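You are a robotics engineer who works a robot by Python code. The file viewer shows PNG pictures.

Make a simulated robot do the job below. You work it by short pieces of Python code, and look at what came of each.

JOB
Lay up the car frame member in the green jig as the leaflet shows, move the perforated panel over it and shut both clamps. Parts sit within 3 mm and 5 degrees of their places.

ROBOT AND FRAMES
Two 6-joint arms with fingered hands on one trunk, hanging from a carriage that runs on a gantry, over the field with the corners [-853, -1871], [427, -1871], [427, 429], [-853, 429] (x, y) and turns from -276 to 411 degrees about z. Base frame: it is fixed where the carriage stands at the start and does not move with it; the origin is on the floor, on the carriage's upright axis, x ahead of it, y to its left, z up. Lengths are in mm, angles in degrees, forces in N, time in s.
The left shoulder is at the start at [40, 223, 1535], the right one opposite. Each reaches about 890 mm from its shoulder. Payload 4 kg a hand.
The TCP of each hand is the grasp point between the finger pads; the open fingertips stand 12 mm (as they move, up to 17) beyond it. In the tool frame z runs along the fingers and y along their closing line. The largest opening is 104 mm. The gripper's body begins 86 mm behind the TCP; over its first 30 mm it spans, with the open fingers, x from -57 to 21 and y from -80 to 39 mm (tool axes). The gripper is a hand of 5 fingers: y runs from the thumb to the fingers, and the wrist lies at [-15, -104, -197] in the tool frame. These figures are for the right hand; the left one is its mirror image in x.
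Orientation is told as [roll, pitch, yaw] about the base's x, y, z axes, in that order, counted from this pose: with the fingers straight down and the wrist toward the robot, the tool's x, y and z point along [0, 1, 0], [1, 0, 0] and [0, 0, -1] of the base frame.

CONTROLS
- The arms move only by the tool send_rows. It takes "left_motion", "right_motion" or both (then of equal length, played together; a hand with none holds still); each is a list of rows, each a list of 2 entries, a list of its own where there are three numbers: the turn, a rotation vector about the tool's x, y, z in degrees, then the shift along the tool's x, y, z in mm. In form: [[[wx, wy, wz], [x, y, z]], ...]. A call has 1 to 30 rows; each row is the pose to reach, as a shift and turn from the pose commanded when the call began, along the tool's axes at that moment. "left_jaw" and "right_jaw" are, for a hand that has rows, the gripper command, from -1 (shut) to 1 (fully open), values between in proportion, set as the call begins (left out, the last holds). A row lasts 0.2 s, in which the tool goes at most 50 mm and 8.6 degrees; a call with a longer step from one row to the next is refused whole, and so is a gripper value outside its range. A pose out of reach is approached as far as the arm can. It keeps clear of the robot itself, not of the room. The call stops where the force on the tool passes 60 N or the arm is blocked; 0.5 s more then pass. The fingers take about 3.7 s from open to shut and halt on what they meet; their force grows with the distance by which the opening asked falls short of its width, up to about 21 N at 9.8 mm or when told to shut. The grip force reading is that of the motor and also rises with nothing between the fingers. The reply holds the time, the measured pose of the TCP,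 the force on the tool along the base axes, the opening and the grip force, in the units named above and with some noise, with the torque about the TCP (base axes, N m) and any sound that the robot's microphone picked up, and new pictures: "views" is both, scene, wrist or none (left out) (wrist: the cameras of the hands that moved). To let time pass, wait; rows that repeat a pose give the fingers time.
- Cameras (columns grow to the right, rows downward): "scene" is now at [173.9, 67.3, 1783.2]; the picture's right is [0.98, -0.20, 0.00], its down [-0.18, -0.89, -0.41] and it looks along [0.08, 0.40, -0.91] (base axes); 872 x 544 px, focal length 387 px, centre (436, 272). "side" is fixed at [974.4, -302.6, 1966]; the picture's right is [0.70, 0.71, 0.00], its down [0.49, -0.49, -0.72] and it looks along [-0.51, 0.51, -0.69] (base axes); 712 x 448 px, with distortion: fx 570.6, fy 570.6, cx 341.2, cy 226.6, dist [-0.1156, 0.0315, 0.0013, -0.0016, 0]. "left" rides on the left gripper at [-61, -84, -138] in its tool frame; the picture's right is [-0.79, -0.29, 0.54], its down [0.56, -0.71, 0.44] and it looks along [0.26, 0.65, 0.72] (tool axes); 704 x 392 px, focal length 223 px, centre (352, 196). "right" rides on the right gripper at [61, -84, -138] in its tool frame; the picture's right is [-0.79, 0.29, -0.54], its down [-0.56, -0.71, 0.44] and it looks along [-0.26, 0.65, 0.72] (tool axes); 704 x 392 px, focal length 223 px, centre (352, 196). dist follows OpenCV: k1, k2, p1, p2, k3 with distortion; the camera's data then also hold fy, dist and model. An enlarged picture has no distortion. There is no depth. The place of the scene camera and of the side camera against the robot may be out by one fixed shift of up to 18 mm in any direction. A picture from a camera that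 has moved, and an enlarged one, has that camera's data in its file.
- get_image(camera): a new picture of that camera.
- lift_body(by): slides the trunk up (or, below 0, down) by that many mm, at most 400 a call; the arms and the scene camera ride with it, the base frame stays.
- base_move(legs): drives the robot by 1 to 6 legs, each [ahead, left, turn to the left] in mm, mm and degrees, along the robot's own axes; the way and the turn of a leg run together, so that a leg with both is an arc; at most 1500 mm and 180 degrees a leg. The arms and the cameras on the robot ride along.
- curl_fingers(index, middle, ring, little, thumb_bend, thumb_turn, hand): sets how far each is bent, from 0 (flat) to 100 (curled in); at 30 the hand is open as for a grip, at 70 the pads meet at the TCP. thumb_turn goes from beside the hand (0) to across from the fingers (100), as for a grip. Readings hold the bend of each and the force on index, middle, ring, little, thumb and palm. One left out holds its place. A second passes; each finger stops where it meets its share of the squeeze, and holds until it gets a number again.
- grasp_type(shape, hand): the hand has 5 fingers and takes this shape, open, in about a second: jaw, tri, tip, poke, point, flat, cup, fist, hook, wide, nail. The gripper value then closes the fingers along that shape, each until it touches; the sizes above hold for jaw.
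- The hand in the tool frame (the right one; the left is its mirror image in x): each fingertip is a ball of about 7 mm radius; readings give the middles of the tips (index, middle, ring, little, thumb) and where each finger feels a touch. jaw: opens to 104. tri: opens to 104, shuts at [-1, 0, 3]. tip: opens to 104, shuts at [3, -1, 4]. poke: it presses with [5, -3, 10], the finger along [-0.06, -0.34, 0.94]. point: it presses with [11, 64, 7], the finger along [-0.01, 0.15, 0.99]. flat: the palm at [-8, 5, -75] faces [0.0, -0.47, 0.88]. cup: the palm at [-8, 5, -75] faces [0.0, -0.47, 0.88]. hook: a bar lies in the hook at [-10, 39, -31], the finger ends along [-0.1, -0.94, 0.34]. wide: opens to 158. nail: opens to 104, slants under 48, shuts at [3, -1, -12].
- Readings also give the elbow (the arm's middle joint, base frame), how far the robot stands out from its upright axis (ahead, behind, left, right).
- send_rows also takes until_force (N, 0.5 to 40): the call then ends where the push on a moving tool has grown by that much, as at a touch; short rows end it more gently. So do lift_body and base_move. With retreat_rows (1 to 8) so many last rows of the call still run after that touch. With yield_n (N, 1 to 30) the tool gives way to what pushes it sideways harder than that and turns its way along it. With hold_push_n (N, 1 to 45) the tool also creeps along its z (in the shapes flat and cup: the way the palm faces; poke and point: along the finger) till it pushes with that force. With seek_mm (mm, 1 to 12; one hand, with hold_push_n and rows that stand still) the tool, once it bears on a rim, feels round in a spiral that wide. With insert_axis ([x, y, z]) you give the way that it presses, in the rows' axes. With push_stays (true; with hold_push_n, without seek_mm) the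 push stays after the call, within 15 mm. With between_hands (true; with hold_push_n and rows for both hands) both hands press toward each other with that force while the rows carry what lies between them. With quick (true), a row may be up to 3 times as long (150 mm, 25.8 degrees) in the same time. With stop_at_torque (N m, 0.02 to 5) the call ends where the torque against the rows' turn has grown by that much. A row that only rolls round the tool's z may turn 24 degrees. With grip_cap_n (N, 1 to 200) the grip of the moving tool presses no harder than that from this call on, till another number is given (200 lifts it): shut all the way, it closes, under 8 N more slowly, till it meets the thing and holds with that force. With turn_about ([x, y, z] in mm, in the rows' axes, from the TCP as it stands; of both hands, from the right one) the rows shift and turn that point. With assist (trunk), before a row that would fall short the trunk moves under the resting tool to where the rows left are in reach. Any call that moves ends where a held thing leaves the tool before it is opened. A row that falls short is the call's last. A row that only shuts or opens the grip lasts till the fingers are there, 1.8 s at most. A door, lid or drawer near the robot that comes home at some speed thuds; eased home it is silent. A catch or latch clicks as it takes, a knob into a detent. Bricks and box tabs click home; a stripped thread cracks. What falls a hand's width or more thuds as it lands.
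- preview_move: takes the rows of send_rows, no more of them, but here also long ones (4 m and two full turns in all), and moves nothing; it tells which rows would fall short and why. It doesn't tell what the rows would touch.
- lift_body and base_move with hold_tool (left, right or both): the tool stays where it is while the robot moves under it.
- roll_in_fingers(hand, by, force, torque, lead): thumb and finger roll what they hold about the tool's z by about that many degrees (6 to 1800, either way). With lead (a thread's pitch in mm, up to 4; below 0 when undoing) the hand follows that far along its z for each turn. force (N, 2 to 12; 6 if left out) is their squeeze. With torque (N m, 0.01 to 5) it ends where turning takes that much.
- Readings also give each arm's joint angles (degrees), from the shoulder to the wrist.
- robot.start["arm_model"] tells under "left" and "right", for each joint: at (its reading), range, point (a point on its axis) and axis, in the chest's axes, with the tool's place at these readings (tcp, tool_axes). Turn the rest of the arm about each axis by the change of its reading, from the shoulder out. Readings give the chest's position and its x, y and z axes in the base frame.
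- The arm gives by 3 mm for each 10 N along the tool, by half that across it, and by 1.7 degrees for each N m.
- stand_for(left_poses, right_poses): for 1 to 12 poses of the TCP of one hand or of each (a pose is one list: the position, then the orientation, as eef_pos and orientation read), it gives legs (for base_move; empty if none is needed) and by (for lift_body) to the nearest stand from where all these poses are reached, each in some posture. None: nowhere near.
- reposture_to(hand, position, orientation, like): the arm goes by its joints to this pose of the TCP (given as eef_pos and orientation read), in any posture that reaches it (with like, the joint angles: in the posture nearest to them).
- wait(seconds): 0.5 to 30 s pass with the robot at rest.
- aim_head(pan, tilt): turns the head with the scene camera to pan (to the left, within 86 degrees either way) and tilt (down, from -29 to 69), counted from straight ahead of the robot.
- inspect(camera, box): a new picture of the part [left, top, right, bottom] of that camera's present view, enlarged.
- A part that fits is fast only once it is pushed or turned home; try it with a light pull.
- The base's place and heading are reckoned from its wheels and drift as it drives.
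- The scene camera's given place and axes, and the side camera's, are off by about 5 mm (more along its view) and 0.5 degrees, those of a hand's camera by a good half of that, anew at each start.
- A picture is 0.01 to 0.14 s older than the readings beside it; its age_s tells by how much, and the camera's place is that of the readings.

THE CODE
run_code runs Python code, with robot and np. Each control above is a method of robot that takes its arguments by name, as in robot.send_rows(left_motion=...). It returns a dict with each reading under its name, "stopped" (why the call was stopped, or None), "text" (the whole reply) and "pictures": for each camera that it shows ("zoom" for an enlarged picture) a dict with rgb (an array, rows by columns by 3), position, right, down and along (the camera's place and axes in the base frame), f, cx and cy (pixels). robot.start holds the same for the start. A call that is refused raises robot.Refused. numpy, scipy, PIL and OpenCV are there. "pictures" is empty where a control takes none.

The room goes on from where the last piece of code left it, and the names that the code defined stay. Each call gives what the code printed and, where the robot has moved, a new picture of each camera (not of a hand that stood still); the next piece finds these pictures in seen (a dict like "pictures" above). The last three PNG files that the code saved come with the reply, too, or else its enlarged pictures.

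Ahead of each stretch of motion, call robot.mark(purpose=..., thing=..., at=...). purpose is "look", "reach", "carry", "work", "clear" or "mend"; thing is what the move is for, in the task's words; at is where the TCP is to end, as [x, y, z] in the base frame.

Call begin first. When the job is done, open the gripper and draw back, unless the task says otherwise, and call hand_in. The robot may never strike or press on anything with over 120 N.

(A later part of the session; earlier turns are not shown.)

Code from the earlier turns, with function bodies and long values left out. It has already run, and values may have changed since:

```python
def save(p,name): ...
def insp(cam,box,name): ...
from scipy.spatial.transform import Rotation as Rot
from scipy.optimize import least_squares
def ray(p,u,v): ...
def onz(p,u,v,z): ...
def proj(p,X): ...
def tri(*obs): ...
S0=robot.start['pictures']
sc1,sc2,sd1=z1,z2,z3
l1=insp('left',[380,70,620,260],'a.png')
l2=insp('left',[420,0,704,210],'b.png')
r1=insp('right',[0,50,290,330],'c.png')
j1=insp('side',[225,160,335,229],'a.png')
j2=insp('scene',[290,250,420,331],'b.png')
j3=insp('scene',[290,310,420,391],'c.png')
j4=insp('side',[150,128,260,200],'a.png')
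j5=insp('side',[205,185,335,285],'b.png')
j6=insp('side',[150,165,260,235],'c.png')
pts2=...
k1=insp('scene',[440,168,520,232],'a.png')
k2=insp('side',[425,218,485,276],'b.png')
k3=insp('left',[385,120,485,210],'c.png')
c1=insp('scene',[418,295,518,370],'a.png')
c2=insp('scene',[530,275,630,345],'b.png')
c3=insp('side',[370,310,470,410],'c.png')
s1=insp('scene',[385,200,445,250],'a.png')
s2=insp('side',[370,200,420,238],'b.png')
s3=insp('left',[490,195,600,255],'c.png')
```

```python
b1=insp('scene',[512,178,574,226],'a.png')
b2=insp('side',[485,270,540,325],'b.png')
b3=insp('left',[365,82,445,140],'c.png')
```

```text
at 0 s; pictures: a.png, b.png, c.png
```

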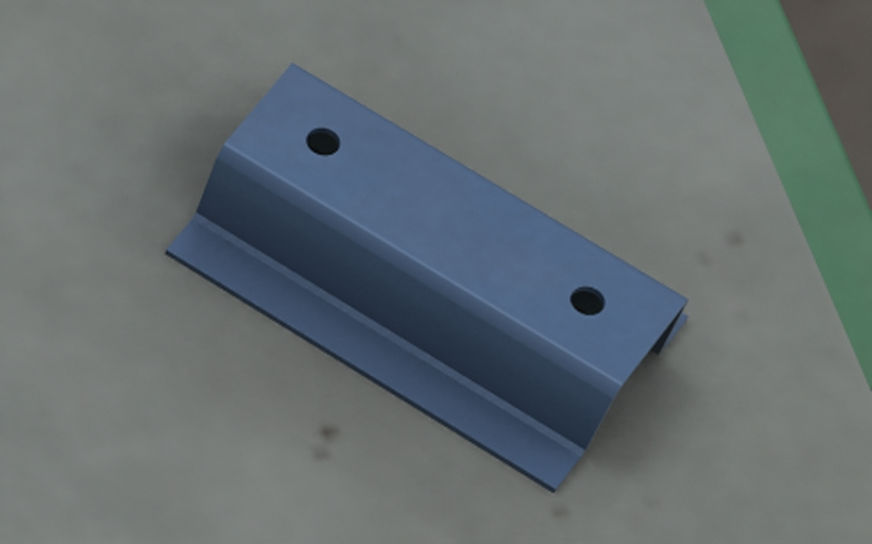

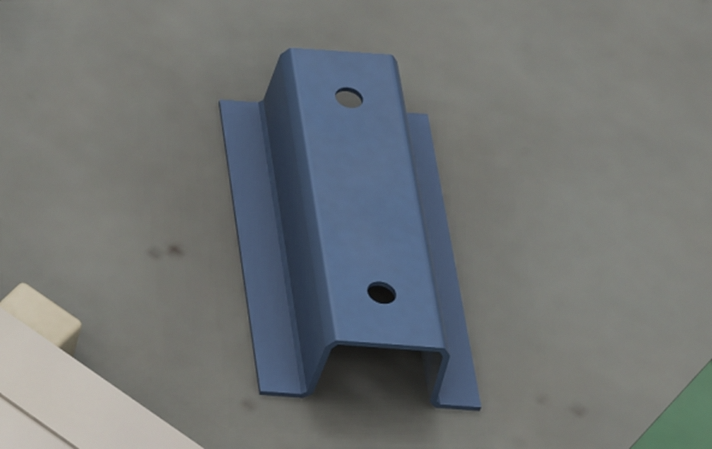

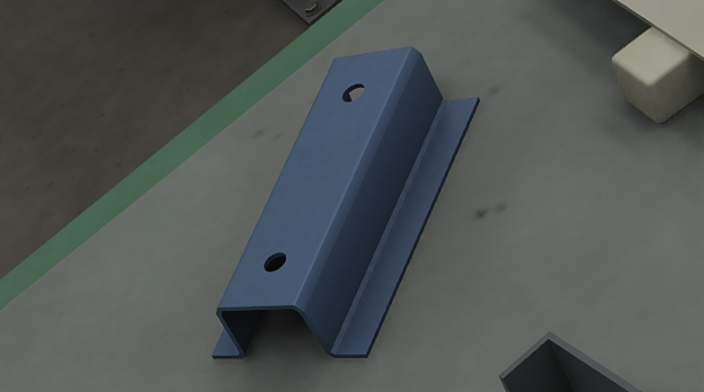

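```python
for p in [sc1,sc2,j2,j3,k1,c1,c2,s1,b1]: p['cam']='scene'
for p in [sd1,j1,j4,j5,j6,k2,c3,s2,b2]: p['cam']='side'
for p in [l1,l2,k3,s3,b3]: p['cam']='left'
r1['cam']='right'
OBS={
'pan_h1':[(sc1,155,182),(sd1,262,117),(l1,665,151.5)],
'pan_h2':[(sc1,606,98),(c3,586.5,98.5),(l2,256,102)],
'pan_o1':[(sc1,255,163.5),(sd1,307,149),(l1,533,89)],
'pan_o2':[(sc1,341.5,147.5),(sd1,348,179),(l1,447.5,48.5)],
'pan_o4':[(sc1,511,116),(sd1,437,243),(l2,300.5,123)],
'pan_BL':[(sc1,85,129),(sd1,271,85.5),(l1,619,277.5)],
'pan_BR':[(sc1,626,32),(sd1,554,282),(l2,194.5,138)],
'pan_FL':[(c1,91,45),(sd1,204,133)],
'pan_FR':[(sc1,680,167.5),(c3,581,238),(l2,280,68)],
'ch_h2':[(c1,693,262.5),(c3,51,70)],
'ch_h3':[(c2,76,389),(c3,157,156.5)],
'ch_h4':[(c2,494.5,303.5),(c3,365.5,327.5),(r1,170.5,164)],
'ch_BL':[(c1,118.5,146.5),(j5,568,320)],
'ch_FL':[(c1,196.5,527),(j5,398,439)],
'ch_BR':[(c2,615,40),(c3,529,247),(r1,112,13)],
'ch_FR':[(c2,772.5,413.5),(c3,365,413),(r1,305,138.5)],
'gold':[(s1,362.5,298),(s2,231,152.5),(s3,532,147)],
'black':[(s1,433,108),(s2,458.5,106.5),(s3,138.5,179)],
'blue1':[(b1,323,141),(b2,349,97),(b3,275,262)],
'blue2':[(b1,587.5,300),(b2,381.5,292),(b3,353.5,93)],
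'blue_c1':[(b1,166,251),(b2,219.5,100),(b3,368,356)],
'blue_c2':[(b1,556,489),(b2,259.5,391),(b3,479,97)],
'A1':[(k1,293,44),(k2,495,44.5),(k3,169,306)],
'A2':[(k1,335,71),(k2,499,78),(k3,185,272.5)],
'A3':[(k1,202,214),(k2,287,66.5),(k3,351,297)],
'A4':[(k1,245,241),(k2,289,99),(k3,363,259)],
'B1':[(k1,547.5,280),(k2,447.5,290),(k3,318,78)],
'B2':[(k1,568.5,322),(k2,423,318),(k3,349,51)],
'B3':[(k1,356,386),(k2,230,222),(k3,471.5,130)],
'B4':[(k1,375.5,429),(k2,203,251),(k3,508,100)],
'spot1':[(k1,384,278),(k2,408,262),(k3,311,243)],
'spot2':[(s1,239,186),(s2,370.5,156)],
'spot3':[(b1,329,432),(b2,176,250),(b3,481,213)],
'pinR':[(j3,421,182),(j1,245.5,353)],
'boltFR':[(j3,732.5,413),(j5,335.5,406.5)],
'boltBR':[(j2,647,302),(j5,585.5,236.5)],
'blkFR':[(j3,527,346),(j5,309,295)],
'blkFL':[(j3,446,361),(j5,279,270)],
'blkBR':[(j3,503,155),(j5,401,238)],
'blkFRb':[(j3,537,358),(j5,313,321)],
'postFR':[(j2,305,402),(j1,352,284)],
'postFL':[(j2,208,421),(j1,301,244)],
'postBR':[(j2,298,303),(j1,420,243)],
'postFRb':[(j2,358,477),(j1,367,428)],
'armtop':[(j2,189,257),(j1,357,89)],
'pivotR':[(j2,278,342),(j1,371,226)],
}
CAL={}
def corr(p,cal=None):
    c=(CAL if cal is None else cal).get(p['cam'])
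    if c is None: return p
    R=np.array([p['right'],p['down'],p['along']]).T
    R2=R@Rot.from_rotvec(np.radians(c[3:6])).as_matrix()
    q=dict(p); q['position']=np.array(p['position'])+R@c[:3]
    q['right'],q['down'],q['along']=R2.T
    return q
def bundle(OBS,cams,sig,extra=None,pxs=1.0):
    names=list(OBS)
    X0=np.array([tri(*[(corr(p),u,v) for p,u,v in OBS[n]])[0] for n in names])
    x0=np.concatenate([np.concatenate([CAL.get(c,np.zeros(6)) for c in cams]),X0.ravel()])
    def un(x):
        cal=dict(CAL); cal.update({c:x[6*i:6*i+6] for i,c in enumerate(cams)})
        return cal,dict(zip(names,x[6*len(cams):].reshape(-1,3)))
    def res(x,det=False):
        cal,P=un(x); r=[]; cache={}; D={}
        for n in names:
            for p,u,v in OBS[n]:
                if id(p) not in cache: cache[id(p)]=corr(p,cal)
                q=cache[id(p)]
                d=(P[n]-q['position'])@q['along']
                e=(proj(q,P[n])-[u+.5,v+.5])
                s=np.hypot(pxs*0.7,0.15*q['f']/d)
                r+=list(e/s); D.setdefault(n,[]).append(round(float(np.linalg.norm(e)*d/q['f']),2))
        for c in cams: r+=list(cal[c]/np.array(sig[c]))
        if extra: r+=list(extra(P,cal))
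        return D if det else np.array(r)
    s=least_squares(res,x0,loss='soft_l1',f_scale=2)
    cal,P=un(s.x); return cal,P,res(s.x,True)
sig={'scene':[9,9,10,.4,.4,.4],'side':[9,9,10,.4,.4,.4],'left':[2,2,3,.25,.25,.25],'right':[2,2,3,.25,.25,.25]}
def extra(P,cal):
    r=[]
    for g in [['pan_h1','pan_h2','pan_o1','pan_o2','pan_o4'],['pan_BL','pan_BR','pan_FL','pan_FR','ch_h2','ch_h3','ch_h4'],['ch_BL','ch_FL','ch_BR','ch_FR'],['A1','A2','A3','A4','B1','B2','B3','B4'],['spot1','spot2','spot3'],['boltFR','boltBR']]:
        z=np.array([P[n][2] for n in g]); r+=list((z-z.mean())/0.3)
    return r
cal,P,D=bundle(OBS,['scene','side','left','right'],sig,extra)
print(cal)
for n in P: print(n,P[n],D[n])
```

```text
{'scene': array([ 1.23, -3.62, -6.49,  0.18,  0.53, -0.25]), 'side': array([ 1.33, -4.32, -9.34, -0.01, -0.12, -0.2 ]), 'left': array([ 0.53, -1.24, -3.74,  0.27,  0.03,  0.12]), 'right': array([-2.55,  0.02,  2.56, -0.22, -0.05, -0.02])}
pan_h1 [260.52 479.11 857.98] [0.04, 0.14, 0.02]
pan_h2 [630.32 479.89 858.02] [0.15, 0.17, 0.56]
pan_o1 [340.28 479.17 858.  ] [0.09, 0.5, 0.14]
pan_o2 [410.39 479.16 857.97] [0.07, 0.35, 0.11]
pan_o4 [550.51 479.47 857.96] [0.33, 0.64, 0.21]
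pan_BL [215.96 542.87 841.61] [0.4, 0.79, 0.18]
pan_BR [676.13 543.82 841.42] [0.45, 0.7, 1.46]
pan_FL [215.84 415.3  841.56] [0.04, 0.6]
pan_FR [675.89 416.87 841.52] [1.06, 0.13, 1.28]
ch_h2 [405.73 294.73 841.67] [0.15, 0.33]
ch_h3 [485.66 294.94 841.63] [0.04, 0.12]
ch_h4 [630.84 295.17 841.71] [0.1, 0.42, 0.53]
ch_BL [215.83 358.33 896.46] [0.18, 0.44]
ch_FL [216.05 230.49 896.43] [0.04, 0.13]
ch_BR [675.5  359.31 896.56] [0.18, 0.06, 0.42]
ch_FR [675.94 231.38 896.43] [0.1, 0.05, 0.4]
gold [220.76 611.9  889.96] [0.11, 0.08, 0.04]
black [248.08 663.25 890.  ] [0.1, 0.19, 0.19]
blue1 [606.69 688.12 850.39] [0.08, 0.13, 0.15]
blue2 [658.32 627.26 850.37] [0.07, 0.08, 0.03]
blue_c1 [567.88 681.27 821.59] [0.11, 0.18, 0.31]
blue_c2 [645.41 589.85 822.29] [0.13, 0.23, 0.08]
A1 [413.18 774.84 870.11] [0.16, 0.26, 0.23]
A2 [424.63 761.07 869.98] [0.27, 0.23, 0.32]
A3 [366.51 711.21 869.88] [0.22, 0.36, 0.64]
A4 [378.12 697.97 870.  ] [0.24, 0.24, 0.12]
B1 [474.54 662.66 869.8 ] [0.04, 0.18, 0.19]
B2 [476.89 645.17 870.01] [0.24, 0.28, 0.05]
B3 [401.44 634.32 869.94] [0.16, 0.21, 0.13]
B4 [403.69 616.73 869.95] [0.18, 0.16, 0.11]
spot1 [433.96 706.63 820.63] [0.09, 0.19, 0.55]
spot2 [197.81 694.93 820.47] [0.07, 0.06]
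spot3 [593.9  619.21 820.48] [0.09, 0.08, 0.05]
pinR [ 50.76 319.09 961.51] [0.07, 0.11]
boltFR [132.17 248.56 840.88] [0.3, 0.79]
boltBR [131.81 450.05 840.91] [0.22, 0.5]
blkFR [ 65.53 283.01 860.21] [0.11, 0.27]
blkFL [ 36.8  283.2  860.84] [0.06, 0.14]
blkBR [ 65.99 354.44 858.96] [0.25, 0.66]
blkFRb [ 65.8  283.21 837.35] [0.05, 0.12]
postFR [ 12.55 404.05 922.09] [0.14, 0.19]
postFL [-20.57 402.91 924.87] [0.06, 0.08]
postBR [ 14.06 441.21 923.67] [0.04, 0.06]
postFRb [ 13.43 403.35 836.8 ] [0.14, 0.18]
armtop [  -3.61  428.42 1006.36] [0.09, 0.13]
pivotR [  9.7  419.16 944.18] [0.12, 0.17]
at 0 s; pictures: none, as the robot has not moved
```

```python
CAL.update(cal); P0=dict(P)
def Z(p,u,v,z): return onz(corr(p),u+.5,v+.5,z)
def onplane(p,u,v,ax,val):
    o,d=ray(corr(p),u+.5,v+.5); return o+d*(val-o[ax])/d[ax]
def T(*obs): return tri(*[(corr(p),u+.5,v+.5) for p,u,v in obs])
print('pinL tip',Z(j4,232,166,961.5))
print('boltFL',Z(j4,69,349,840.9),'boltBL',Z(j4,397,181,840.9))
print('short pins base',Z(j6,449.5,283,836),Z(j6,552,366,836))
print('short pin tips',onplane(j6,427.5,166,1,319),onplane(j6,532.5,249.5,1,319))
print('armtop L',Z(j4,474,47,1006.4),'pivot L',Z(j4,490,170,944.2))
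for n in ['handle end','handle start','pad']: print(n,T(*pts2[n]))
print('handle outline side', [onplane(j1,u,v,0,-4) for u,v in [(531,72),(553,110),(402,141),(424,179)]])
print('handle width', Z(j2,181,66,950),Z(j2,236,62,950))
print('channel section (x=675.8)')
for u,v in [(529,247),(503,272),(498,281),(485,331),(481,338),(388,434),(386,430),(395,386),(391,383),(365,413)]: print(onplane(c3,u,v,0,675.8))
for u,v in [(615,40),(637,93),(638,113),(581,166),(581,175),(738,346),(749,354),(772,413)]: print(onplane(c2,u,v,0,675.8))
print('panel section')
for u,v in [(581,238),(618,197),(622,192),(625,180),(629,174),(680,121),(683,123),(683,133)]: print(onplane(c3,u,v,0,675.9))
print('ribs')
for u,v in [(393,218),(407,216),(465,203),(478,201)]: print(Z(c1,u,v,841.6))
for u,v in [(195,253),(209,251),(267,240),(280,237)]: print(Z(c2,u,v,841.6))
print(T((c2,232,195),(c3,289,120)),T((c2,311,180),(c3,328,151)),T((c2,225,213),(c3,280,129)),T((c2,239,210),(c3,287,135)))
print('holes',Z(c1,262,346,841.6),Z(c1,310,346,841.6),Z(c1,677.5,262.5,841.6),Z(c1,708.5,262.5,841.6),Z(c2,475,303.5,841.6),Z(c2,514,303.5,841.6))
print('pan holes',Z(sc1,144.5,182,858),Z(sc1,165.5,182,858),Z(sc1,598,98,858),Z(sc1,614,98,858),Z(sc1,234.5,163.5,858),Z(sc1,275.5,163.5,858))
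print('gold',Z(s1,311,298,890),Z(s1,414,298,890),Z(s1,329,298,890),Z(s1,397,298,890))
print('black',Z(s1,390,108,890),Z(s1,476,108,890),Z(s1,408,108,890),Z(s1,459,108,890))
print('blue',[Z(b1,u,v,850.4) for u,v in [(293,64),(226,143),(688,299),(622,382),(306,141),(340,141)]],Z(b2,481,406,822),Z(b2,428,114,822),Z(b2,301,393,822),Z(b2,440,404,822))
def wid(p,u1,v1,u2,v2,X):
    q=corr(p); d=(np.array(X)-q['position'])@q['along']; return np.hypot(u1-u2,v1-v2)*d/q['f']
print('pin dia',wid(j4,240,270,269,264,[-319,319,900]),wid(j1,238,410,267,407,[50,319,920]),wid(j6,535,310,553,307,[-94,319,880]), 'tips',wid(j4,226,166,239,166,[-319,319,960]),wid(j3,414.5,182,428,182,[50,319,960]))
```

```text
pinL tip [-319.84  318.3   961.5 ]
boltFL [-400.16  246.64  840.9 ] boltBL [-400.63  448.31  840.9 ]
short pins base [-174.33  317.99  836.  ] [-94.89 318.11 836.  ]
short pin tips [-174.95  319.    906.95] [-95.48 319.   906.47]
armtop L [-262.12  427.26 1006.4 ] pivot L [-250.58  417.63  944.2 ]
handle end (array([ -4.44, 529.35, 946.95]), [0.3, 0.3])
handle start (array([ -4.29, 456.9 , 950.85]), [0.4, 0.4])
pad (array([ -4.07, 405.32, 999.28]), [0.2, 0.2])
handle outline side [array([ -4.  , 524.72, 961.87]), array([ -4.  , 536.48, 933.69]), array([ -4.  , 450.05, 965.39]), array([ -4.  , 460.37, 937.97])]
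handle width [-13.34 529.24 950.  ] [  6.11 526.96 950.  ]
channel section (x=675.8)
[675.8  358.69 897.53]
[675.8  337.26 898.88]
[675.8  334.35 894.  ]
[675.8  334.13 847.33]
[675.8  331.68 843.51]
[675.8  257.8  841.83]
[675.8  254.97 849.46]
[675.8  254.54 892.22]
[675.8  250.11 900.54]
[675.8  231.57 895.95]
[675.8  359.22 896.13]
[675.8  340.29 896.03]
[675.8  334.92 891.84]
[675.8  334.64 844.66]
[675.8  332.22 842.37]
[675.8  254.51 893.37]
[675.8  250.53 897.56]
[675.8  231.57 896.64]
panel section
[675.9  417.07 841.44]
[675.9  448.72 845.97]
[675.9  451.95 847.24]
[675.9  451.08 859.36]
[675.9  453.89 861.97]
[675.9  499.88 863.77]
[675.9  504.95 856.86]
[675.9  509.53 842.98]
ribs
[307.33 331.14 841.6 ]
[312.3  330.87 841.6 ]
[333.33 331.41 841.6 ]
[337.98 331.2  841.6 ]
[539.06 331.9  841.6 ]
[543.87 331.64 841.6 ]
[564.19 331.47 841.6 ]
[568.82 331.62 841.6 ]
(array([538.99, 335.43, 889.03]), [0.4, 0.4]) (array([565.66, 335.36, 888.8 ]), [0.5, 0.5]) (array([537.04, 331.53, 883.11]), [0.2, 0.2]) (array([541.92, 331.64, 882.69]), [0.1, 0.1])
holes [252.88 295.92 841.6 ] [269.   292.63 841.6 ] [400.63 295.84 841.6 ] [411.21 293.69 841.6 ] [624.62 296.52 841.6 ] [637.34 293.94 841.6 ]
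pan holes [252.61 480.6  858.  ] [268.59 477.37 858.  ] [623.9  481.12 858.  ] [636.55 478.58 858.  ] [324.69 482.24 858.  ] [356.15 475.89 858.  ]
gold [208.4  614.18 890.  ] [233.39 609.17 890.  ] [212.76 613.3  890.  ] [229.26 610.   890.  ]
black [237.38 665.25 890.  ] [258.71 661.   890.  ] [241.84 664.36 890.  ] [254.49 661.84 890.  ]
blue [array([606.43, 713.26, 850.4 ]), array([581.59, 692.42, 850.4 ]), array([683.87, 622.48, 850.4 ]), array([658.81, 601.78, 850.4 ]), array([602.32, 688.94, 850.4 ]), array([611.06, 687.21, 850.4 ])] [696.92 634.4  822.  ] [619.76 725.44 822.  ] [654.74 598.51 822.  ] [687.53 625.92 822.  ]
pin dia 14.684744064693058 12.090300265248123 8.212349109664466 tips 6.290877084967943 4.393579692620825
at 0 s; pictures: none, as the robot has not moved
```

```python
def insp(cam,box,name=None):
    r=robot.inspect(camera=cam,box=[float(b) for b in box])
    p=list(r['pictures'].values())[0]; p['cam']=cam
    if name: save(p,name)
    return p
for k in S0: S0[k]['cam']=k
print('LED',T((S0['scene'],317,490),(S0['side'],137,96)))
print('leaflet TR',T((S0['scene'],364,139),(S0['side'],405,111)),'BR',T((S0['scene'],387,246),(S0['side'],365,219)))
print('leaflet BL',Z(S0['side'],271,159,822))
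print('table',Z(S0['scene'],648,349,820),Z(S0['scene'],556,142,820),Z(S0['side'],128,186,820))
t1=insp('side',[0,0,260,170],'a.png')
t2=insp('side',[385,25,485,155],'b.png')
t3=insp('scene',[320,40,440,140],'c.png')
```

```text
LED (array([  82.4 ,   57.61, 1442.47]), [1.3, 1.3])
leaflet TR (array([ 155.71,  733.82, 1125.99]), [16.0, 16.0]) BR (array([156.47, 602.27, 826.33]), [1.8, 1.8])
leaflet BL [-267.58  595.4   822.  ]
table [759.43 180.49 820.  ] [753.79 875.65 820.  ] [-485.14  180.88  820.  ]
at 0 s; pictures: a.png, b.png, c.png
```

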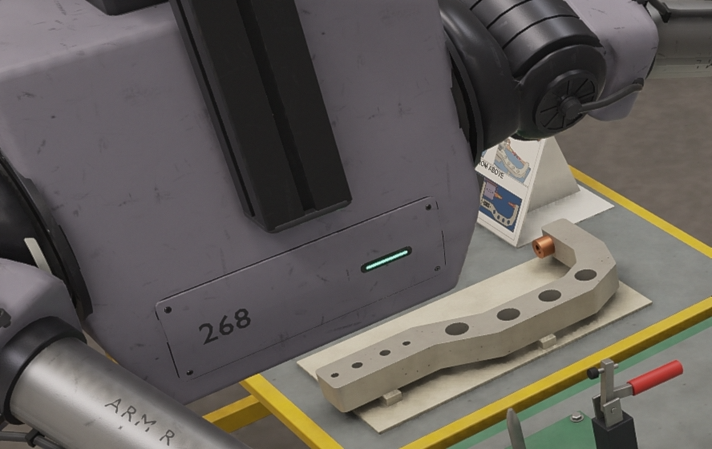

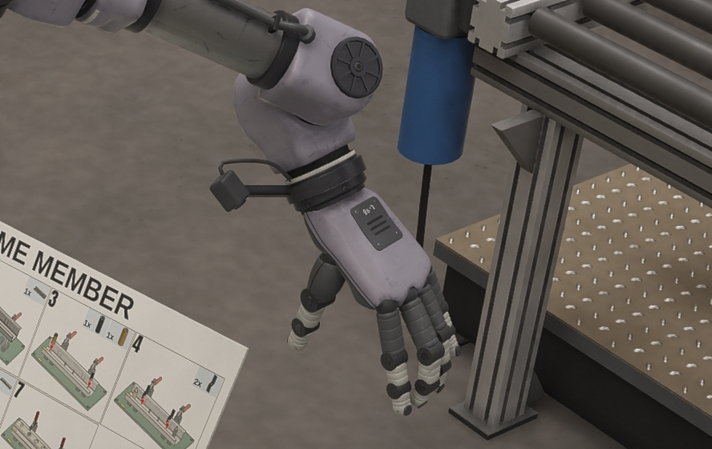

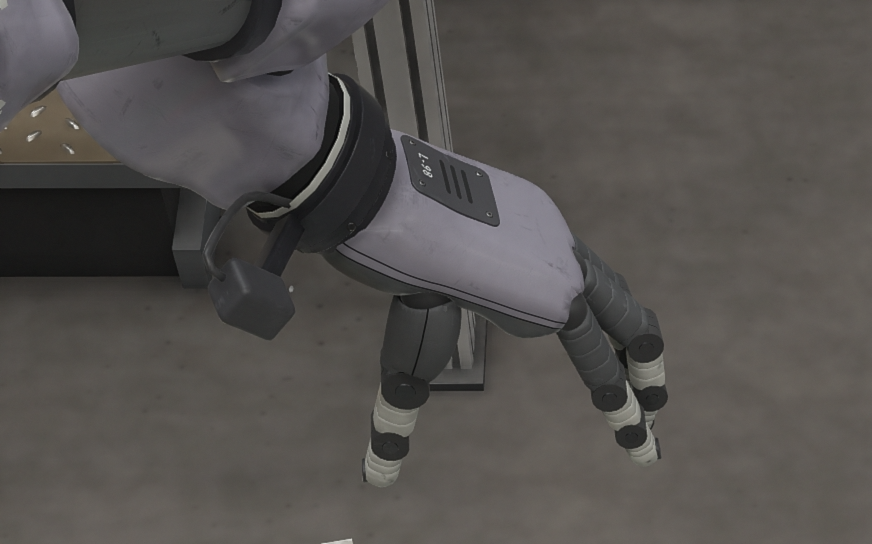

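```python
print('leaflet TR',T((t3,352,539),(t2,248,348)))
for n,o in {'idx tip':((t3,645,452),(t2,401,407)),'idx dip':((t3,631,437),(t2,397,390)),'idx pip':((t3,609,397),(t2,393,358)),'idx mcp':((t3,570,322),(t2,385,305)),'th tip':((t3,381,472),(t2,297,341)),'th ip':((t3,391,444),(t2,303,327)),'th mp':((t3,405,388),(t2,316,299))}.items():
    X,e=T(*o); print(n,X-np.array([230.5,797.8,1081.7]),e)
AM=robot.start['arm_model']
IDX=[0,1,3,4,5,6]
def rod(a,t):
    K=np.array([[0,-a[2],a[1]],[a[2],0,-a[0]],[-a[1],a[0],0]]); return np.eye(3)+np.sin(t)*K+(1-np.cos(t))*K@K
MOD={h:dict(at=np.array(AM[h]['at']),pt=np.array(AM[h]['point']),ax=np.array(AM[h]['axis']),tcp=np.array(AM[h]['tcp']),R=np.array(AM[h]['tool_axes']).T,rng=np.array(AM[h]['range'])) for h in AM}
def fk(h,q,full=False):
    m=MOD[h]; R=np.eye(3); t=np.zeros(3); pts=[];axs=[]
    for i in IDX:
        a=m['ax'][i]/np.linalg.norm(m['ax'][i]); p=m['pt'][i]
        pts.append(R@p+t); axs.append(R@a)
        Ri=rod(a,np.radians(q[i]-m['at'][i]))
        t=t+R@(p-Ri@p); R=R@Ri
    X=R@m['tcp']+t; RR=R@m['R']
    return (X,RR,np.array(pts),np.array(axs)) if full else (X,RR)
def ik(h,X,R,q0,it=60):
    q=np.array(q0,float); m=MOD[h]
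    for k in range(it):
        x,r,pts,axs=fk(h,q,True)
        e=np.concatenate([X-x,200*Rot.from_matrix(R@r.T).as_rotvec()])
        if np.linalg.norm(e)<0.3: return q,True
        J=np.vstack([np.cross(axs,x-pts).T,200*axs.T])
        dq=np.degrees(J.T@np.linalg.solve(J@J.T+25*np.eye(6),e))
        mx=np.abs(dq).max()
        if mx>20: dq*=20/mx
        q[IDX]+=dq; q=np.clip(q,m['rng'][:,0],m['rng'][:,1])
    return q,False
R0=np.array([[0,1,0],[1,0,0],[0,0,-1]],float).T
def ori(r,p,y): return Rot.from_euler('xyz',[r,p,y],degrees=True).as_matrix()@R0
def eul(R): return Rot.from_matrix(R@R0.T).as_euler('xyz',degrees=True)
def Rz(a): return rod([0,0,1],np.radians(a))
def margin(h,q):
    r=MOD[h]['rng'][IDX]; qq=q[IDX]; return np.minimum(qq-r[:,0],r[:,1]-qq).min()
for h in ['left','right']:
    print(h,fk(h,np.zeros(7),True))
    print(fk(h,[0,0,0,90,0,0,0],True)[2])
```

```text
leaflet TR (array([ 151.86,  753.81, 1084.41]), [0.3, 0.3])
idx tip [ 56.81 -12.52  -3.45] [0.4, 0.4]
idx dip [ 50.66 -13.79   9.37] [1.7, 1.7]
idx pip [ 41.89 -13.9   34.79] [2.5, 2.5]
idx mcp [ 27.4  -14.23  77.13] [2.5, 2.5]
th tip [-61.06  -1.89  -2.31] [1.0, 1.0]
th ip [-54.43  -4.92  15.81] [1.2, 1.2]
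th mp [-44.24  -6.2   47.18] [1.9, 1.9]
left (array([   4.7 ,  270.67, -873.23]), array([[ 0. ,  0.8, -0.6],
       [ 1. , -0. ,  0. ],
       [ 0. , -0.6, -0.8]]), array([[  40.  ,  152.3 ,    0.  ],
       [  40.  ,  223.  ,    0.  ],
       [  70.33,  222.99, -344.08],
       [  39.99,  223.03, -442.87],
       [  39.95,  285.68, -652.9 ],
       [  39.98,  285.67, -707.88]]), array([[ 0., -1.,  0.],
       [ 1.,  0.,  0.],
       [ 0., -1.,  0.],
       [-0., -0.,  1.],
       [-0., -1., -0.],
       [ 0., -0.,  1.]]))
[[  40.    152.3     0.  ]
 [  40.    223.      0.  ]
 [  70.33  222.99 -344.08]
 [ 169.12  223.04 -374.42]
 [ 379.15  285.7  -374.46]
 [ 434.13  285.68 -374.43]]
right (array([   4.69, -270.64, -873.45]), array([[-0. ,  0.8, -0.6],
       [ 1. , -0. , -0. ],
       [-0. , -0.6, -0.8]]), array([[  40.  , -152.4 ,    0.  ],
       [  40.  , -223.  ,    0.  ],
       [  70.24, -223.  , -344.09],
       [  40.04, -222.98, -442.96],
       [  40.01, -285.62, -652.99],
       [  40.  , -285.6 , -707.97]]), array([[ 0., -1.,  0.],
       [-1.,  0., -0.],
       [-0., -1.,  0.],
       [-0., -0., -1.],
       [ 0., -1.,  0.],
       [-0., -0., -1.]]))
[[  40.   -152.4     0.  ]
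 [  40.   -223.      0.  ]
 [  70.24 -223.   -344.09]
 [ 169.12 -222.99 -374.3 ]
 [ 379.14 -285.62 -374.32]
 [ 434.12 -285.61 -374.34]]
at 0 s; pictures: none, as the robot has not moved
```

```python
def solve(h,stand,X,R,q0=None):
    x,y,hd,cz=stand; Rb=Rz(hd)
    Xl=Rb.T@(np.array(X,float)-[x,y,cz]); Rl=Rb.T@R
    seeds=[q0] if q0 is not None else [[10,10,0,80,0,-50,0],[10,50,0,60,60 if h=='left' else -60,-50,0],[30,0,0,40,-60 if h=='left' else 60,-30,0]]
    for s in seeds:
        q,ok=ik(h,Xl,Rl,s,40)
        if ok: return q,True
    return q,False
for cz in [1535,1435,1375]:
  for sy in [-180,-100]:
    st=(420,sy,90,cz)
    print(st,solve('left',st,[241,243,890],ori(0,0,90)),solve('right',st,[651,347,890],ori(0,0,90)))
tasks={'gold':([221,612,880],[60,90,120]),'A':([396,736,860],[130.6,-49.4]),'B':([439,640,860],[98]),'blue':([632,658,845],[40]),'panel':([446,479,853],[90]),
'pgold':([-320,318,920],[90,130,170]),'pblack':([50,318,920],[90,130]),'pA':([-250,318,900],[180]),'pB':([-20,318,900],[180]),'pmid':([-135,318,890],[90])}
import time; t0=time.time()
for hd in [90,120]:
 for sx in [-250,-150,-50]:
  for sy in [-100,0,100]:
    st=(sx,sy,hd,1400); out=[]
    for n,(X,ys) in tasks.items():
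        if not any(solve('right',st,X,ori(0,0,y))[1] for y in ys): out.append(n)
    print(st,out)
    if time.time()-t0>50: break
```

```text
(420, -180, 90, 1535) (array([ -7.34, -12.54,   0.  ,  81.28, -14.9 , -37.18,   3.15]), True) (array([ 10.6 ,  -4.41,   0.  ,  62.49,  -6.69, -36.21,   3.44]), True)
(420, -100, 90, 1535) (array([-19.96, -14.58,   0.  ,  91.93, -13.86, -34.9 ,  -0.86]), True) (array([ -3.52,  -5.27,   0.  ,  79.3 ,  -6.39, -38.83,   1.55]), True)
(420, -180, 90, 1435) (array([ -9.98, -17.48,   0.  , 102.94, -14.39, -55.46,  -4.69]), True) (array([  7.05,  -5.77,   0.  ,  86.29,  -6.  , -56.36,   0.44]), True)
(420, -100, 90, 1435) (array([-23.25, -21.39,   0.  , 113.62, -13.21, -52.38, -10.62]), True) (array([ -6.14,  -7.23,   0.  , 101.04,  -6.23, -57.82,  -1.64]), True)
(420, -180, 90, 1375) (array([ -8.9 , -21.21,   0.  , 113.02, -15.99, -65.96,  -8.91]), True) (array([  7.82,  -6.71,   0.  ,  96.54,  -6.35, -67.32,  -0.83]), True)
(420, -100, 90, 1375) (array([-22.45, -23.  ,   0.  , 124.29, -15.07, -62.83, -16.77]), False) (array([ -5.01,  -8.72,   0.  , 111.17,  -6.93, -68.97,  -3.37]), True)
(-250, -100, 90, 1400) ['gold', 'A', 'B', 'blue', 'panel', 'pgold', 'pA', 'pmid']
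(-250, 0, 90, 1400) ['A', 'B', 'blue', 'panel', 'pgold', 'pA', 'pmid']
(-250, 100, 90, 1400) ['A', 'B', 'blue', 'pgold', 'pA', 'pmid']
(-150, -100, 90, 1400) ['gold', 'A', 'B', 'blue', 'panel', 'pgold', 'pA', 'pmid']
(-150, 0, 90, 1400) ['A', 'B', 'blue', 'pgold', 'pA', 'pmid']
(-150, 100, 90, 1400) ['A', 'blue', 'pgold', 'pA', 'pmid']
(-50, -100, 90, 1400) ['A', 'B', 'blue', 'pgold', 'pblack', 'pA', 'pB', 'pmid']
(-50, 0, 90, 1400) ['A', 'B', 'blue', 'pgold', 'pblack', 'pA', 'pB', 'pmid']
(-50, 100, 90, 1400) ['A', 'blue', 'pgold', 'pblack', 'pA', 'pB', 'pmid']
(-250, -100, 120, 1400) ['A', 'B', 'blue', 'panel', 'pblack']
(-250, 0, 120, 1400) ['A', 'B', 'blue', 'panel', 'pgold', 'pblack', 'pB']
(-250, 100, 120, 1400) ['gold', 'A', 'B', 'blue', 'pgold', 'pblack', 'pA', 'pB', 'pmid']
(-150, -100, 120, 1400) ['A', 'B', 'blue', 'pgold', 'pmid']
(-150, 0, 120, 1400) ['A', 'B', 'blue', 'pgold', 'pA', 'pmid']
(-150, 100, 120, 1400) ['A', 'blue', 'panel', 'pgold', 'pblack', 'pA', 'pmid']
(-50, -100, 120, 1400) ['A', 'B', 'blue', 'pgold', 'pA', 'pmid']
(-50, 0, 120, 1400) ['A', 'blue', 'panel', 'pgold', 'pA', 'pmid']
(-50, 100, 120, 1400) ['B', 'panel', 'pgold', 'pblack', 'pA', 'pmid']
at 0 s; pictures: none, as the robot has not moved
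```

```python
ST=dict(robot.start)
def upd(r,show=True,hands=('left','right')):
    ST.update({k:v for k,v in r.items() if k!='pictures'})
    if show:
        print('t',r.get('time_s'),'stopped',r['stopped'],'base',ST['robot x, y, heading'],'chest',ST['chest position'])
        for h in hands:
            print(' ',h,ST[h+'_eef_pos'],ST[h+'_orientation'],'F',ST[h+'_ft_force'],'M',ST[h+'_moment'],'w',ST[h+'_grip_width'],'g',ST[h+'_grasp_force'],'ff',ST[h+'_finger forces'],'q',ST[h+'_joint angles'])
    return r
def pose(h): return np.array(ST[h+'_eef_pos'],float),ori(*ST[h+'_orientation'])
def stand(): 
    x,y,hd=ST['robot x, y, heading']; return (x,y,hd,ST['chest position'][2])
def curve(W,rad):
    W=[np.array(w,float) for w in W]; pts=[W[0]]
    for i in range(1,len(W)-1):
        a,b,c=W[i-1],W[i],W[i+1]; la,lc=np.linalg.norm(a-b),np.linalg.norm(c-b)
        p=b+(a-b)*min(rad/la,0.5); q=b+(c-b)*min(rad/lc,0.5)
        pts+=[(1-t)**2*p+2*t*(1-t)*b+t*t*q for t in np.linspace(0,1,15)]
    pts.append(W[-1]); pts=np.array(pts)
    s=np.r_[0,np.cumsum(np.linalg.norm(np.diff(pts,axis=0),axis=1)+1e-9)]
    return pts,s
def prof(n):
    v=np.array([min(1,(i+1)/3,(n-i)/3.5) for i in range(n)]); return np.cumsum(v)/v.sum()
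def plan(h,W,R=None,step=40,n=None,rad=60,rspan=(0,1),start=None,astep=7):
    X0,Ra=start or pose(h); R=Ra if R is None else R
    pts,s=curve([X0]+list(W),rad); w=Rot.from_matrix(Ra.T@R).as_rotvec()
    ang=np.degrees(np.linalg.norm(w))/(rspan[1]-rspan[0])
    if n is None:
        n=1
        while n<30 and (np.diff(np.r_[0,prof(n)]).max()*max(s[-1]/step,ang/astep)>1): n+=1
    rows=[];poses=[]
    for u in prof(n):
        X=np.array([np.interp(u*s[-1],s,pts[:,k]) for k in range(3)])
        ww=w*np.clip((u-rspan[0])/(rspan[1]-rspan[0]),0,1)
        rows.append([np.degrees(ww).tolist(),(Ra.T@(X-X0)).tolist()]); poses.append((X,Ra@Rot.from_rotvec(ww).as_matrix()))
    return rows,poses
def check(h,poses,st=None,q=None,verbose=False):
    q=np.array(ST[h+'_joint angles'] if q is None else q,float); st=st or stand(); worst=0;mm=999;allok=True;j6=999
    for X,R in poses:
        q2,ok=solve(h,st,X,R,q); worst=max(worst,np.abs(q2-q).max()); q=q2; mm=min(mm,margin(h,q)); allok&=ok; j6=min(j6,abs(q[5]))
        if verbose: print(X,q,ok)
    print(h,'ok',allok,'rows',len(poses),'max dq',round(worst,1),'margin',round(mm,1),'min|j6|',round(j6,1),'end',q); return q
def jawv(w): return float(np.clip(w/52-1,-1,1))
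# stand for the channel: (420,-140), heading 90
rowsL,posesL=plan('left',[[330,770,1100],[383,181,1050]],ori(0,0,0),step=45)
check('left',posesL,verbose=True)
print(robot.preview_move(left_motion=rowsL)['text'][:300])
qR,ok=solve('right',stand(),[487,-233,1050],ori(0,0,0)); print(qR,ok)
q0=np.array(ST['right_joint angles'])
for t in np.linspace(0,1,8):
    X,R=fk('right',q0+(qR-q0)*t); print(X+[0,0,1535],eul(R))
```

```text
[ 243.97  794.39 1084.23] [-25.76  77.02   0.    44.69 141.4  -45.86 -75.42] True
[ 271.52  786.58 1089.28] [-23.61  77.24   0.    48.92 135.66 -43.43 -69.16] True
[ 310.08  768.23 1095.58] [-22.45  77.74   0.    56.58 127.65 -39.05 -58.91] True
[ 331.73  731.14 1096.32] [-33.69  84.19   0.    67.87 134.61 -27.66 -54.21] True
[ 337.37  688.08 1093.05] [-52.34  98.17   0.    70.46 164.   -19.93 -79.77] False
[ 341.27  644.79 1089.37] [-55.32 101.95   0.    74.41 164.   -17.13 -85.37] False
[ 345.16  601.5  1085.7 ] [-55.57 104.3    0.    80.48 164.   -12.11 -89.29] False
[ 349.06  558.22 1082.02] [ -57.19  109.63    0.     83.47  164.     -8.62 -109.56] False
[ 352.95  514.93 1078.35] [ -56.5   119.22    0.     87.56  164.     -5.16 -145.21] False
[ 356.85  471.64 1074.67] [-61.03 115.21   0.   113.85 164.    28.09 -50.8 ] False
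[ 360.74  428.36 1071.  ] [-66.   129.8    0.   119.4  161.08  41.46 -34.66] False
[ 364.64  385.07 1067.32] [-66.   143.01   0.   123.51 163.93  51.76 -24.99] False
[ 368.53  341.78 1063.65] [-66.   147.     0.   126.36 164.    60.31 -15.47] False
[ 372.43  298.49 1059.97] [-66.   147.     0.   128.83 164.    68.84  -5.86] False
[ 376.32  255.21 1056.3 ] [-66.   147.     0.   131.44 164.    78.13   3.48] False
[ 379.66  218.1  1053.15] [-66.   147.     0.   133.96 164.    87.38  11.34] False
[ 381.89  193.37 1051.05] [-66.   147.     0.   135.93 164.    94.81  16.55] False
[ 383.  181. 1050.] [-66.   147.     0.   137.07 164.    99.22  19.16] False
left ok False rows 18 max dq 94.4 margin 0.0 min|j6| 5.2 end [-66.   147.     0.   137.07 164.    99.22  19.16]
left hand would fall short: row 6, 7, 8, 9, 10, 11, 12, 13, 14, 15, 16, 17, 18 (row 6: joint 4 at its end (1 is at the shoulder); short by 44.0 mm and 0.0 degrees; the last pose is in reach with the trunk moved by -200.0 mm; with assist the robot looks for a place from which the rows are in reach)
l
[  1.13  -7.16   0.   104.72  -6.21 -68.75  -1.97] True
[615.6   92.82 981.09] [0.03 0.01 0.02]
[ 689.6    67.47 1010.32] [  7.3  -21.38  -3.37]
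[ 719.95   47.08 1047.47] [ 14.71 -36.65  -1.59]
[ 710.63   27.7  1068.87] [ 17.2  -43.73   6.6 ]
[ 674.42   -3.08 1065.54] [ 14.64 -40.84  17.42]
[ 622.77  -57.78 1047.44] [ 11.52 -29.08  22.26]
[ 560.13 -138.61 1035.98] [  7.68 -13.18  16.78]
[ 485.17 -233.8  1050.54] [-0.   -0.    0.01]
at 0 s; pictures: scene, side
```

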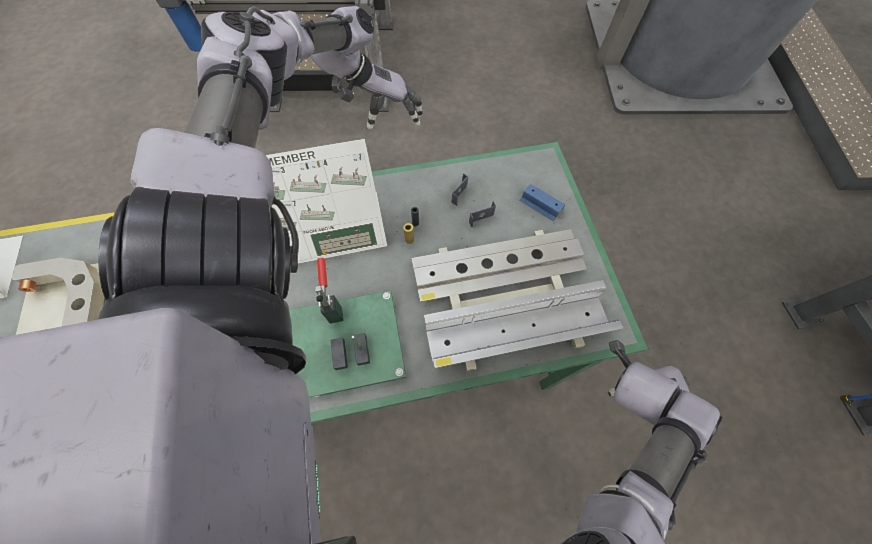

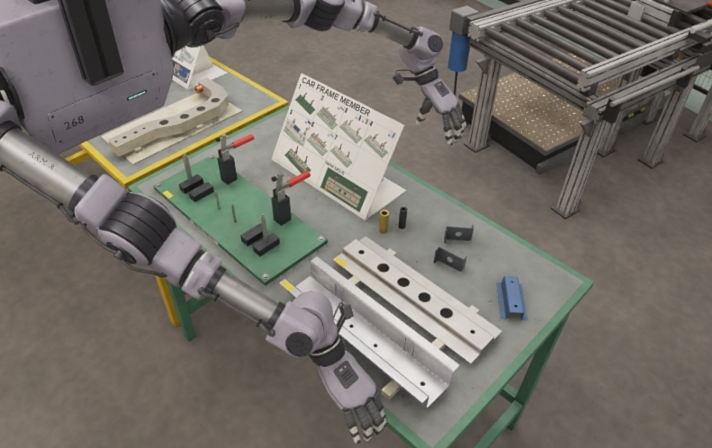

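```python
qL,ok=solve('left',stand(),[403,186,1040],ori(0,0,0)); print(qL,ok)
qR,ok=solve('right',stand(),[507,-228,1040],ori(0,0,0)); print(qR,ok)
q0=np.array(ST['left_joint angles'])
for t in np.linspace(0,1,11):
    X,R,pts,_=fk('left',q0+(qL-q0)*t,True); X=X+[0,0,1535]; print(X,eul(R),'thumb',X+R@[0,-60,2],'cam',X+R@[-61,-84,-138],'wrist',pts[4]+[0,0,1535])
```

```text
[-12.79 -20.61   0.   115.11 -14.61 -64.21  -9.55] True
[  4.06  -7.4    0.    99.32  -6.77 -66.31  -1.31] True
[ 231.07  797.61 1082.42] [ 0.06  0.01 -0.05] thumb [ 171.07  797.66 1080.44] cam [ 147.05  736.54 1220.38] wrist [ 126.67  812.49 1279.64]
[196.84 713.46 993.04] [-8.22  7.41 -5.86] thumb [137.37 719.28 998.82] cam [ 128.47  679.64 1147.97] wrist [ 122.95  764.32 1197.91]
[176.46 625.15 925.24] [-15.05  12.23 -12.95] thumb [118.8  637.88 936.06] cam [ 122.06  613.98 1088.76] wrist [ 130.19  703.19 1129.65]
[171.71 537.52 876.97] [-19.7   14.69 -19.98] thumb [116.48 556.88 890.36] cam [ 127.47  541.99 1043.83] wrist [ 147.3   632.14 1078.13]
[183.11 453.74 847.  ] [-21.61  15.34 -25.65] thumb [130.18 478.34 861.08] cam [ 143.49  466.23 1014.62] wrist [ 172.16  555.03 1046.09]
[209.57 376.31 835.32] [-20.7   14.78 -28.97] thumb [158.06 404.02 848.82] cam [ 168.13  389.78 1002.42] wrist [ 201.75  476.35 1035.19]
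[248.06 307.92 842.64] [-17.42  13.36 -29.34] thumb [196.49 336.22 854.65] cam [ 198.75  316.26 1007.92] wrist [ 232.4   400.87 1045.44]
[293.51 251.8  869.25] [-12.64  11.14 -26.5 ] thumb [240.3  277.84 878.93] cam [ 232.27  249.57 1030.7 ] wrist [ 260.27  332.96 1074.98]
[339.2  211.32 913.9 ] [ -7.45   8.05 -20.5 ] thumb [283.2  231.98 920.33] cam [ 265.35  193.45 1068.97] wrist [ 281.85  275.96 1120.17]
[377.52 188.96 972.95] [ -2.95   4.17 -11.58] thumb [318.73 200.9  975.32] cam [ 294.7   151.   1119.64] wrist [ 294.48  231.66 1176.17]
[ 401.19  185.14 1040.51] [0. 0. 0.] thumb [ 341.19  185.13 1038.51] cam [ 317.19  124.13 1178.51] wrist [ 296.73  200.16 1237.69]
at 0 s; pictures: none, as the robot has not moved
```

```python
XL=np.array([423,186,1010.]); XR=np.array([527,-228,1010.])
qL,ok=solve('left',stand(),XL,ori(0,0,0)); print(qL,ok)
qR,ok=solve('right',stand(),XR,ori(0,0,0)); print(qR,ok)
def rows_from(h,poses):
    X0,Ra=pose(h)
    return [[np.degrees(Rot.from_matrix(Ra.T@R).as_rotvec()).tolist(),(Ra.T@(X-X0)).tolist()] for X,R in poses]
_,pp=plan('left',[[340,740,1085],XL],ori(0,0,0),step=42)
q0=np.array(ST['left_joint angles']); q=q0.copy(); posesL=[]; st=stand(); off=np.array([st[0],st[1],st[3]])
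for u,(X,_) in zip(prof(len(pp)),pp):
    q[4:]=q0[4:]+(qL[4:]-q0[4:])*u
    for k in range(20):
        x,R,pts,axs=fk('left',q,True); J=np.cross(axs[:3],x-pts[:3]).T
        q[[0,1,3]]+=np.degrees(np.linalg.solve(J.T@J+100*np.eye(3),J.T@(X-off-x)))
    x,R,pts,_=fk('left',q,True); 
    da=np.degrees(Rot.from_matrix(R.T@(posesL[-1][1] if posesL else pose('left')[1])).magnitude())
    posesL.append((X,R)); print(X,eul(R),round(da,1),q,'thumb',X+R@[0,-60,2],'elb',pts[2]+off)
rowsL=rows_from('left',posesL)
print(robot.preview_move(left_motion=rowsL)['text'][:200])
```

```text
[-10.12 -17.59   0.   107.16 -13.81 -59.41  -5.95] True
[  6.8   -6.43   0.    90.38  -6.41 -60.17  -0.05] True
[ 242.19  791.93 1082.06] [-0.05  0.69 -1.99] 2.0 [-24.23  76.36   0.    44.19 139.09 -47.54 -76.17] thumb [ 182.2   794.02 1080.79] elb [  36.14  558.27 1448.06]
[ 266.17  779.2  1082.78] [-0.27  0.68 -4.93] 3.0 [-20.47  75.49   0.    47.13 132.87 -48.02 -73.31] thumb [ 206.37  784.36 1081.5 ] elb [  40.07  557.01 1443.15]
[ 301.61  759.2  1083.67] [-0.11  0.55 -9.08] 4.2 [-15.    73.64   0.    51.56 123.53 -48.75 -69.03] thumb [ 242.34  768.67 1082.24] elb [  45.99  554.04 1433.01]
[ 330.16  730.51 1082.47] [  0.71   2.22 -15.37] 6.6 [-12.46  72.17   0.    58.48 114.2  -49.47 -64.74] thumb [ 272.28  746.44 1082.8 ] elb [  48.66  551.44 1425.06]
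[ 346.32  693.57 1078.64] [  2.02   5.99 -23.8 ] 9.4 [-13.34  71.44   0.    68.   104.86 -50.2  -60.45] thumb [ 291.56  717.8  1082.91] elb [  46.04  550.08 1420.95]
[ 352.92  653.74 1073.32] [  3.43  10.28 -32.35] 9.8 [-15.74  70.83   0.    78.14  95.53 -50.92 -56.17] thumb [ 302.81  685.62 1082.07] elb [  40.32  548.9  1417.53]
[ 358.91  613.81 1067.92] [  5.05  13.1  -39.06] 7.7 [-17.54  69.16   0.    87.18  86.2  -51.65 -51.88] thumb [ 313.29  651.05 1079.57] elb [  33.82  545.46 1408.62]
[ 364.89  573.88 1062.51] [  7.06  14.36 -43.62] 5.6 [-18.76  66.22   0.    95.    76.86 -52.37 -47.59] thumb [ 322.62  614.5  1075.47] elb [  25.89  538.75 1393.36]
[ 370.87  533.95 1057.11] [  9.4   14.09 -45.89] 3.6 [-19.53  61.88   0.   101.6   67.53 -53.1  -43.31] thumb [ 330.26  576.31 1069.8 ] elb [  16.17  527.36 1371.52]
[ 376.85  494.02 1051.7 ] [ 11.74  12.37 -45.84] 2.9 [-19.9   56.03   0.   106.95  58.19 -53.82 -39.02] thumb [ 336.02  536.65 1062.64] elb [   4.88  509.26 1343.41]
[ 382.83  454.1  1046.29] [ 13.57   9.35 -43.58] 4.0 [-19.9   48.62   0.   111.07  48.86 -54.55 -34.73] thumb [ 340.04  495.47 1054.13] elb [  -7.1   482.07 1310.3 ]
[ 388.82  414.17 1040.89] [ 14.34   5.43 -39.29] 5.8 [-19.53  39.72   0.   113.97  39.53 -55.27 -30.44] thumb [ 342.76  452.49 1044.63] elb [ -18.07  443.78 1274.93]
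[ 394.8   374.24 1035.48] [ 13.62   1.26 -33.22] 7.4 [-18.78  29.61   0.   115.68  30.19 -55.99 -26.16] thumb [ 344.84  407.52 1034.86] elb [ -25.77  393.91 1241.52]
[ 400.78  334.31 1030.08] [ 11.33  -2.23 -25.82] 8.5 [-17.64  18.78   0.   116.19  20.86 -56.72 -21.87] thumb [ 347.05  360.74 1025.78] elb [ -28.03  334.67 1214.87]
[ 406.76  294.38 1024.67] [  7.91  -4.21 -17.77] 8.8 [-16.13   7.87   0.   115.5   11.52 -57.44 -17.58] thumb [ 350.    312.86 1018.29] elb [ -23.75  270.98 1198.65]
[ 412.74  254.45 1019.27] [  4.22  -4.19 -10.04] 8.3 [-14.24  -2.49   0.   113.57   2.19 -58.17 -13.3 ] thumb [ 353.99  265.01 1012.89] elb [ -13.34  208.94 1193.85]
[ 417.87  220.22 1014.63] [ 1.61 -2.64 -4.37] 6.3 [-12.32 -10.53   0.   110.87  -5.81 -58.79  -9.62] thumb [ 358.21  224.84 1009.87] elb [  -0.73  161.   1197.54]
[ 421.29  197.41 1011.54] [ 0.4  -0.98 -1.3 ] 3.7 [-10.88 -15.36   0.   108.52 -11.14 -59.2   -7.17] thumb [ 361.35  198.78 1008.52] elb [   8.93  132.78 1202.95]
[ 423.  186. 1010.] [-0.  0.  0.] 1.7 [-10.12 -17.59   0.   107.16 -13.81 -59.41  -5.95] thumb [ 363.  186. 1008.] elb [  14.02  119.9  1206.29]
left hand would fall short: row 18, 19 (row 18: the arm would meet the robot's body; short by 19.0 mm and 3.0 degrees; the last pose is in reach with the trunk moved by -250.0 mm; with assist the robo
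at 0 s; pictures: scene, side
```

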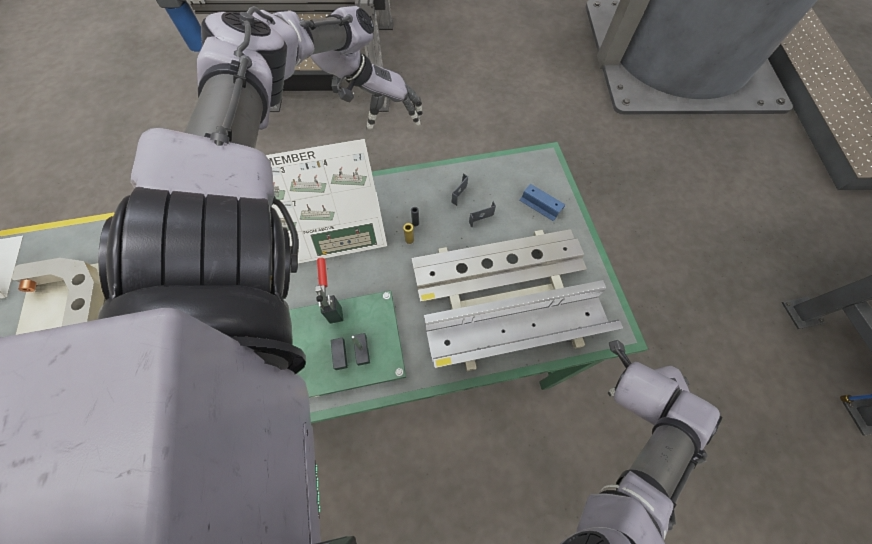

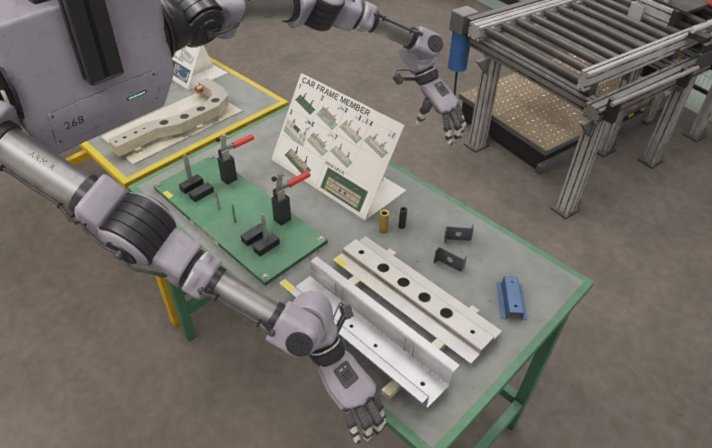

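```python
def wori(yaw,roll=0,pitch=0): return Rz(yaw)@ori(roll,pitch,0)
def carry(stA,stB,X,R):
    # pose that is (X,R) at stand B, expressed while robot is at stand A
    Rr=Rz(stA[2]-stB[2]); return Rr@(np.array(X,float)-[stB[0],stB[1],stB[3]])+[stA[0],stA[1],stA[3]],Rr@R
stC=(424,-200,88,1534.5)
RLg,RRg=wori(90,-8),wori(90,8)
XL,RL=carry(stand(),stC,[239,243,1000],RLg); XR,RR=carry(stand(),stC,[653,347,1000],RRg)
qL,ok=solve('left',stand(),XL,RL); print(XL,eul(RL),qL,ok)
qR,ok=solve('right',stand(),XR,RR); print(XR,eul(RR),qR,ok)
for z in [892,1035]: print(solve('left',stC,[239,243,z],RLg),solve('right',stC,[653,347,z],RRg))
_,pp=plan('left',[[340,740,1085],XL],RL,n=22,rad=120)
q0=np.array(ST['left_joint angles']); q=q0.copy(); posesL=[]; das=[]
for u,(X,_) in zip(prof(len(pp)),pp):
    q[4:]=q0[4:]+(qL[4:]-q0[4:])*u
    for k in range(20):
        x,R,pts,axs=fk('left',q,True); J=np.cross(axs[:3],x-pts[:3]).T
        q[[0,1,3]]+=np.degrees(np.linalg.solve(J.T@J+100*np.eye(3),J.T@(X-off-x)))
    x,R,pts,_=fk('left',q,True); 
    das.append(np.degrees(Rot.from_matrix(R.T@(posesL[-1][1] if posesL else pose('left')[1])).magnitude()))
    posesL.append((X,R))
print(np.array(das))
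rowsL=rows_from('left',posesL)
print(robot.preview_move(left_motion=rows_from('left',posesL+[(XL+[0,0,40],RL),(XL+[0,0,-110],RL)]))['text'][:200])
q0=np.array(ST['right_joint angles'])
for t in np.linspace(0,1,8):
    X,R=fk('right',q0+(qR-q0)*t); print(X+[0,0,1535],eul(R))
```

```text
[ 438.07  201.25 1000.  ] [-8.  0.  2.] [ -8.17  -9.13   0.   105.32  -1.42 -59.94   0.63] True
[ 556.46 -208.87 1000.  ] [8. 0. 2.] [ 11.84  -4.08   0.    83.32   4.58 -58.34  -0.92] True
(array([ -5.57,  -6.41,   0.  ,  82.63,   0.74, -39.85,   1.5 ]), True) (array([ 16.34,  -3.08,   0.  ,  57.14,   7.88, -36.78,  -4.19]), True)
(array([ -7.59, -10.18,   0.  , 111.23,  -2.23, -66.42,   0.14]), True) (array([ 12.04,  -4.44,   0.  ,  89.44,   3.94, -64.64,  -0.35]), True)
[1.42 2.01 2.68 4.25 6.08 6.48 6.12 5.31 4.11 2.82 1.85 1.86 2.77 3.91
 4.98 5.83 6.4  6.62 6.5  5.24 3.25 1.54]
every row is in reach
left fingertips at the last pose, as now bent (base frame): [[498.0, 192.0, 888.0], [499.0, 212.0, 884.0], [498.0, 234.0, 885.0], [493.0, 260.0, 900.0], [381.0, 198.0, 888.0]]
[615.6   92.82 981.09] [0.03 0.01 0.02]
[ 684.33   60.7  1001.52] [  6.82 -18.74  -4.38]
[ 718.62   35.64 1028.85] [ 14.8  -32.16  -4.25]
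[ 719.73   14.53 1045.  ] [ 19.87 -38.65   0.93]
[ 695.96  -12.73 1041.25] [ 20.49 -37.07   9.2 ]
[ 656.84  -57.44 1022.33] [ 18.7  -27.75  14.86]
[ 608.91 -124.71 1003.12] [ 15.2  -13.62  13.21]
[ 554.66 -209.77 1000.5 ] [ 8. -0.  2.]
at 0 s; pictures: scene, side
```

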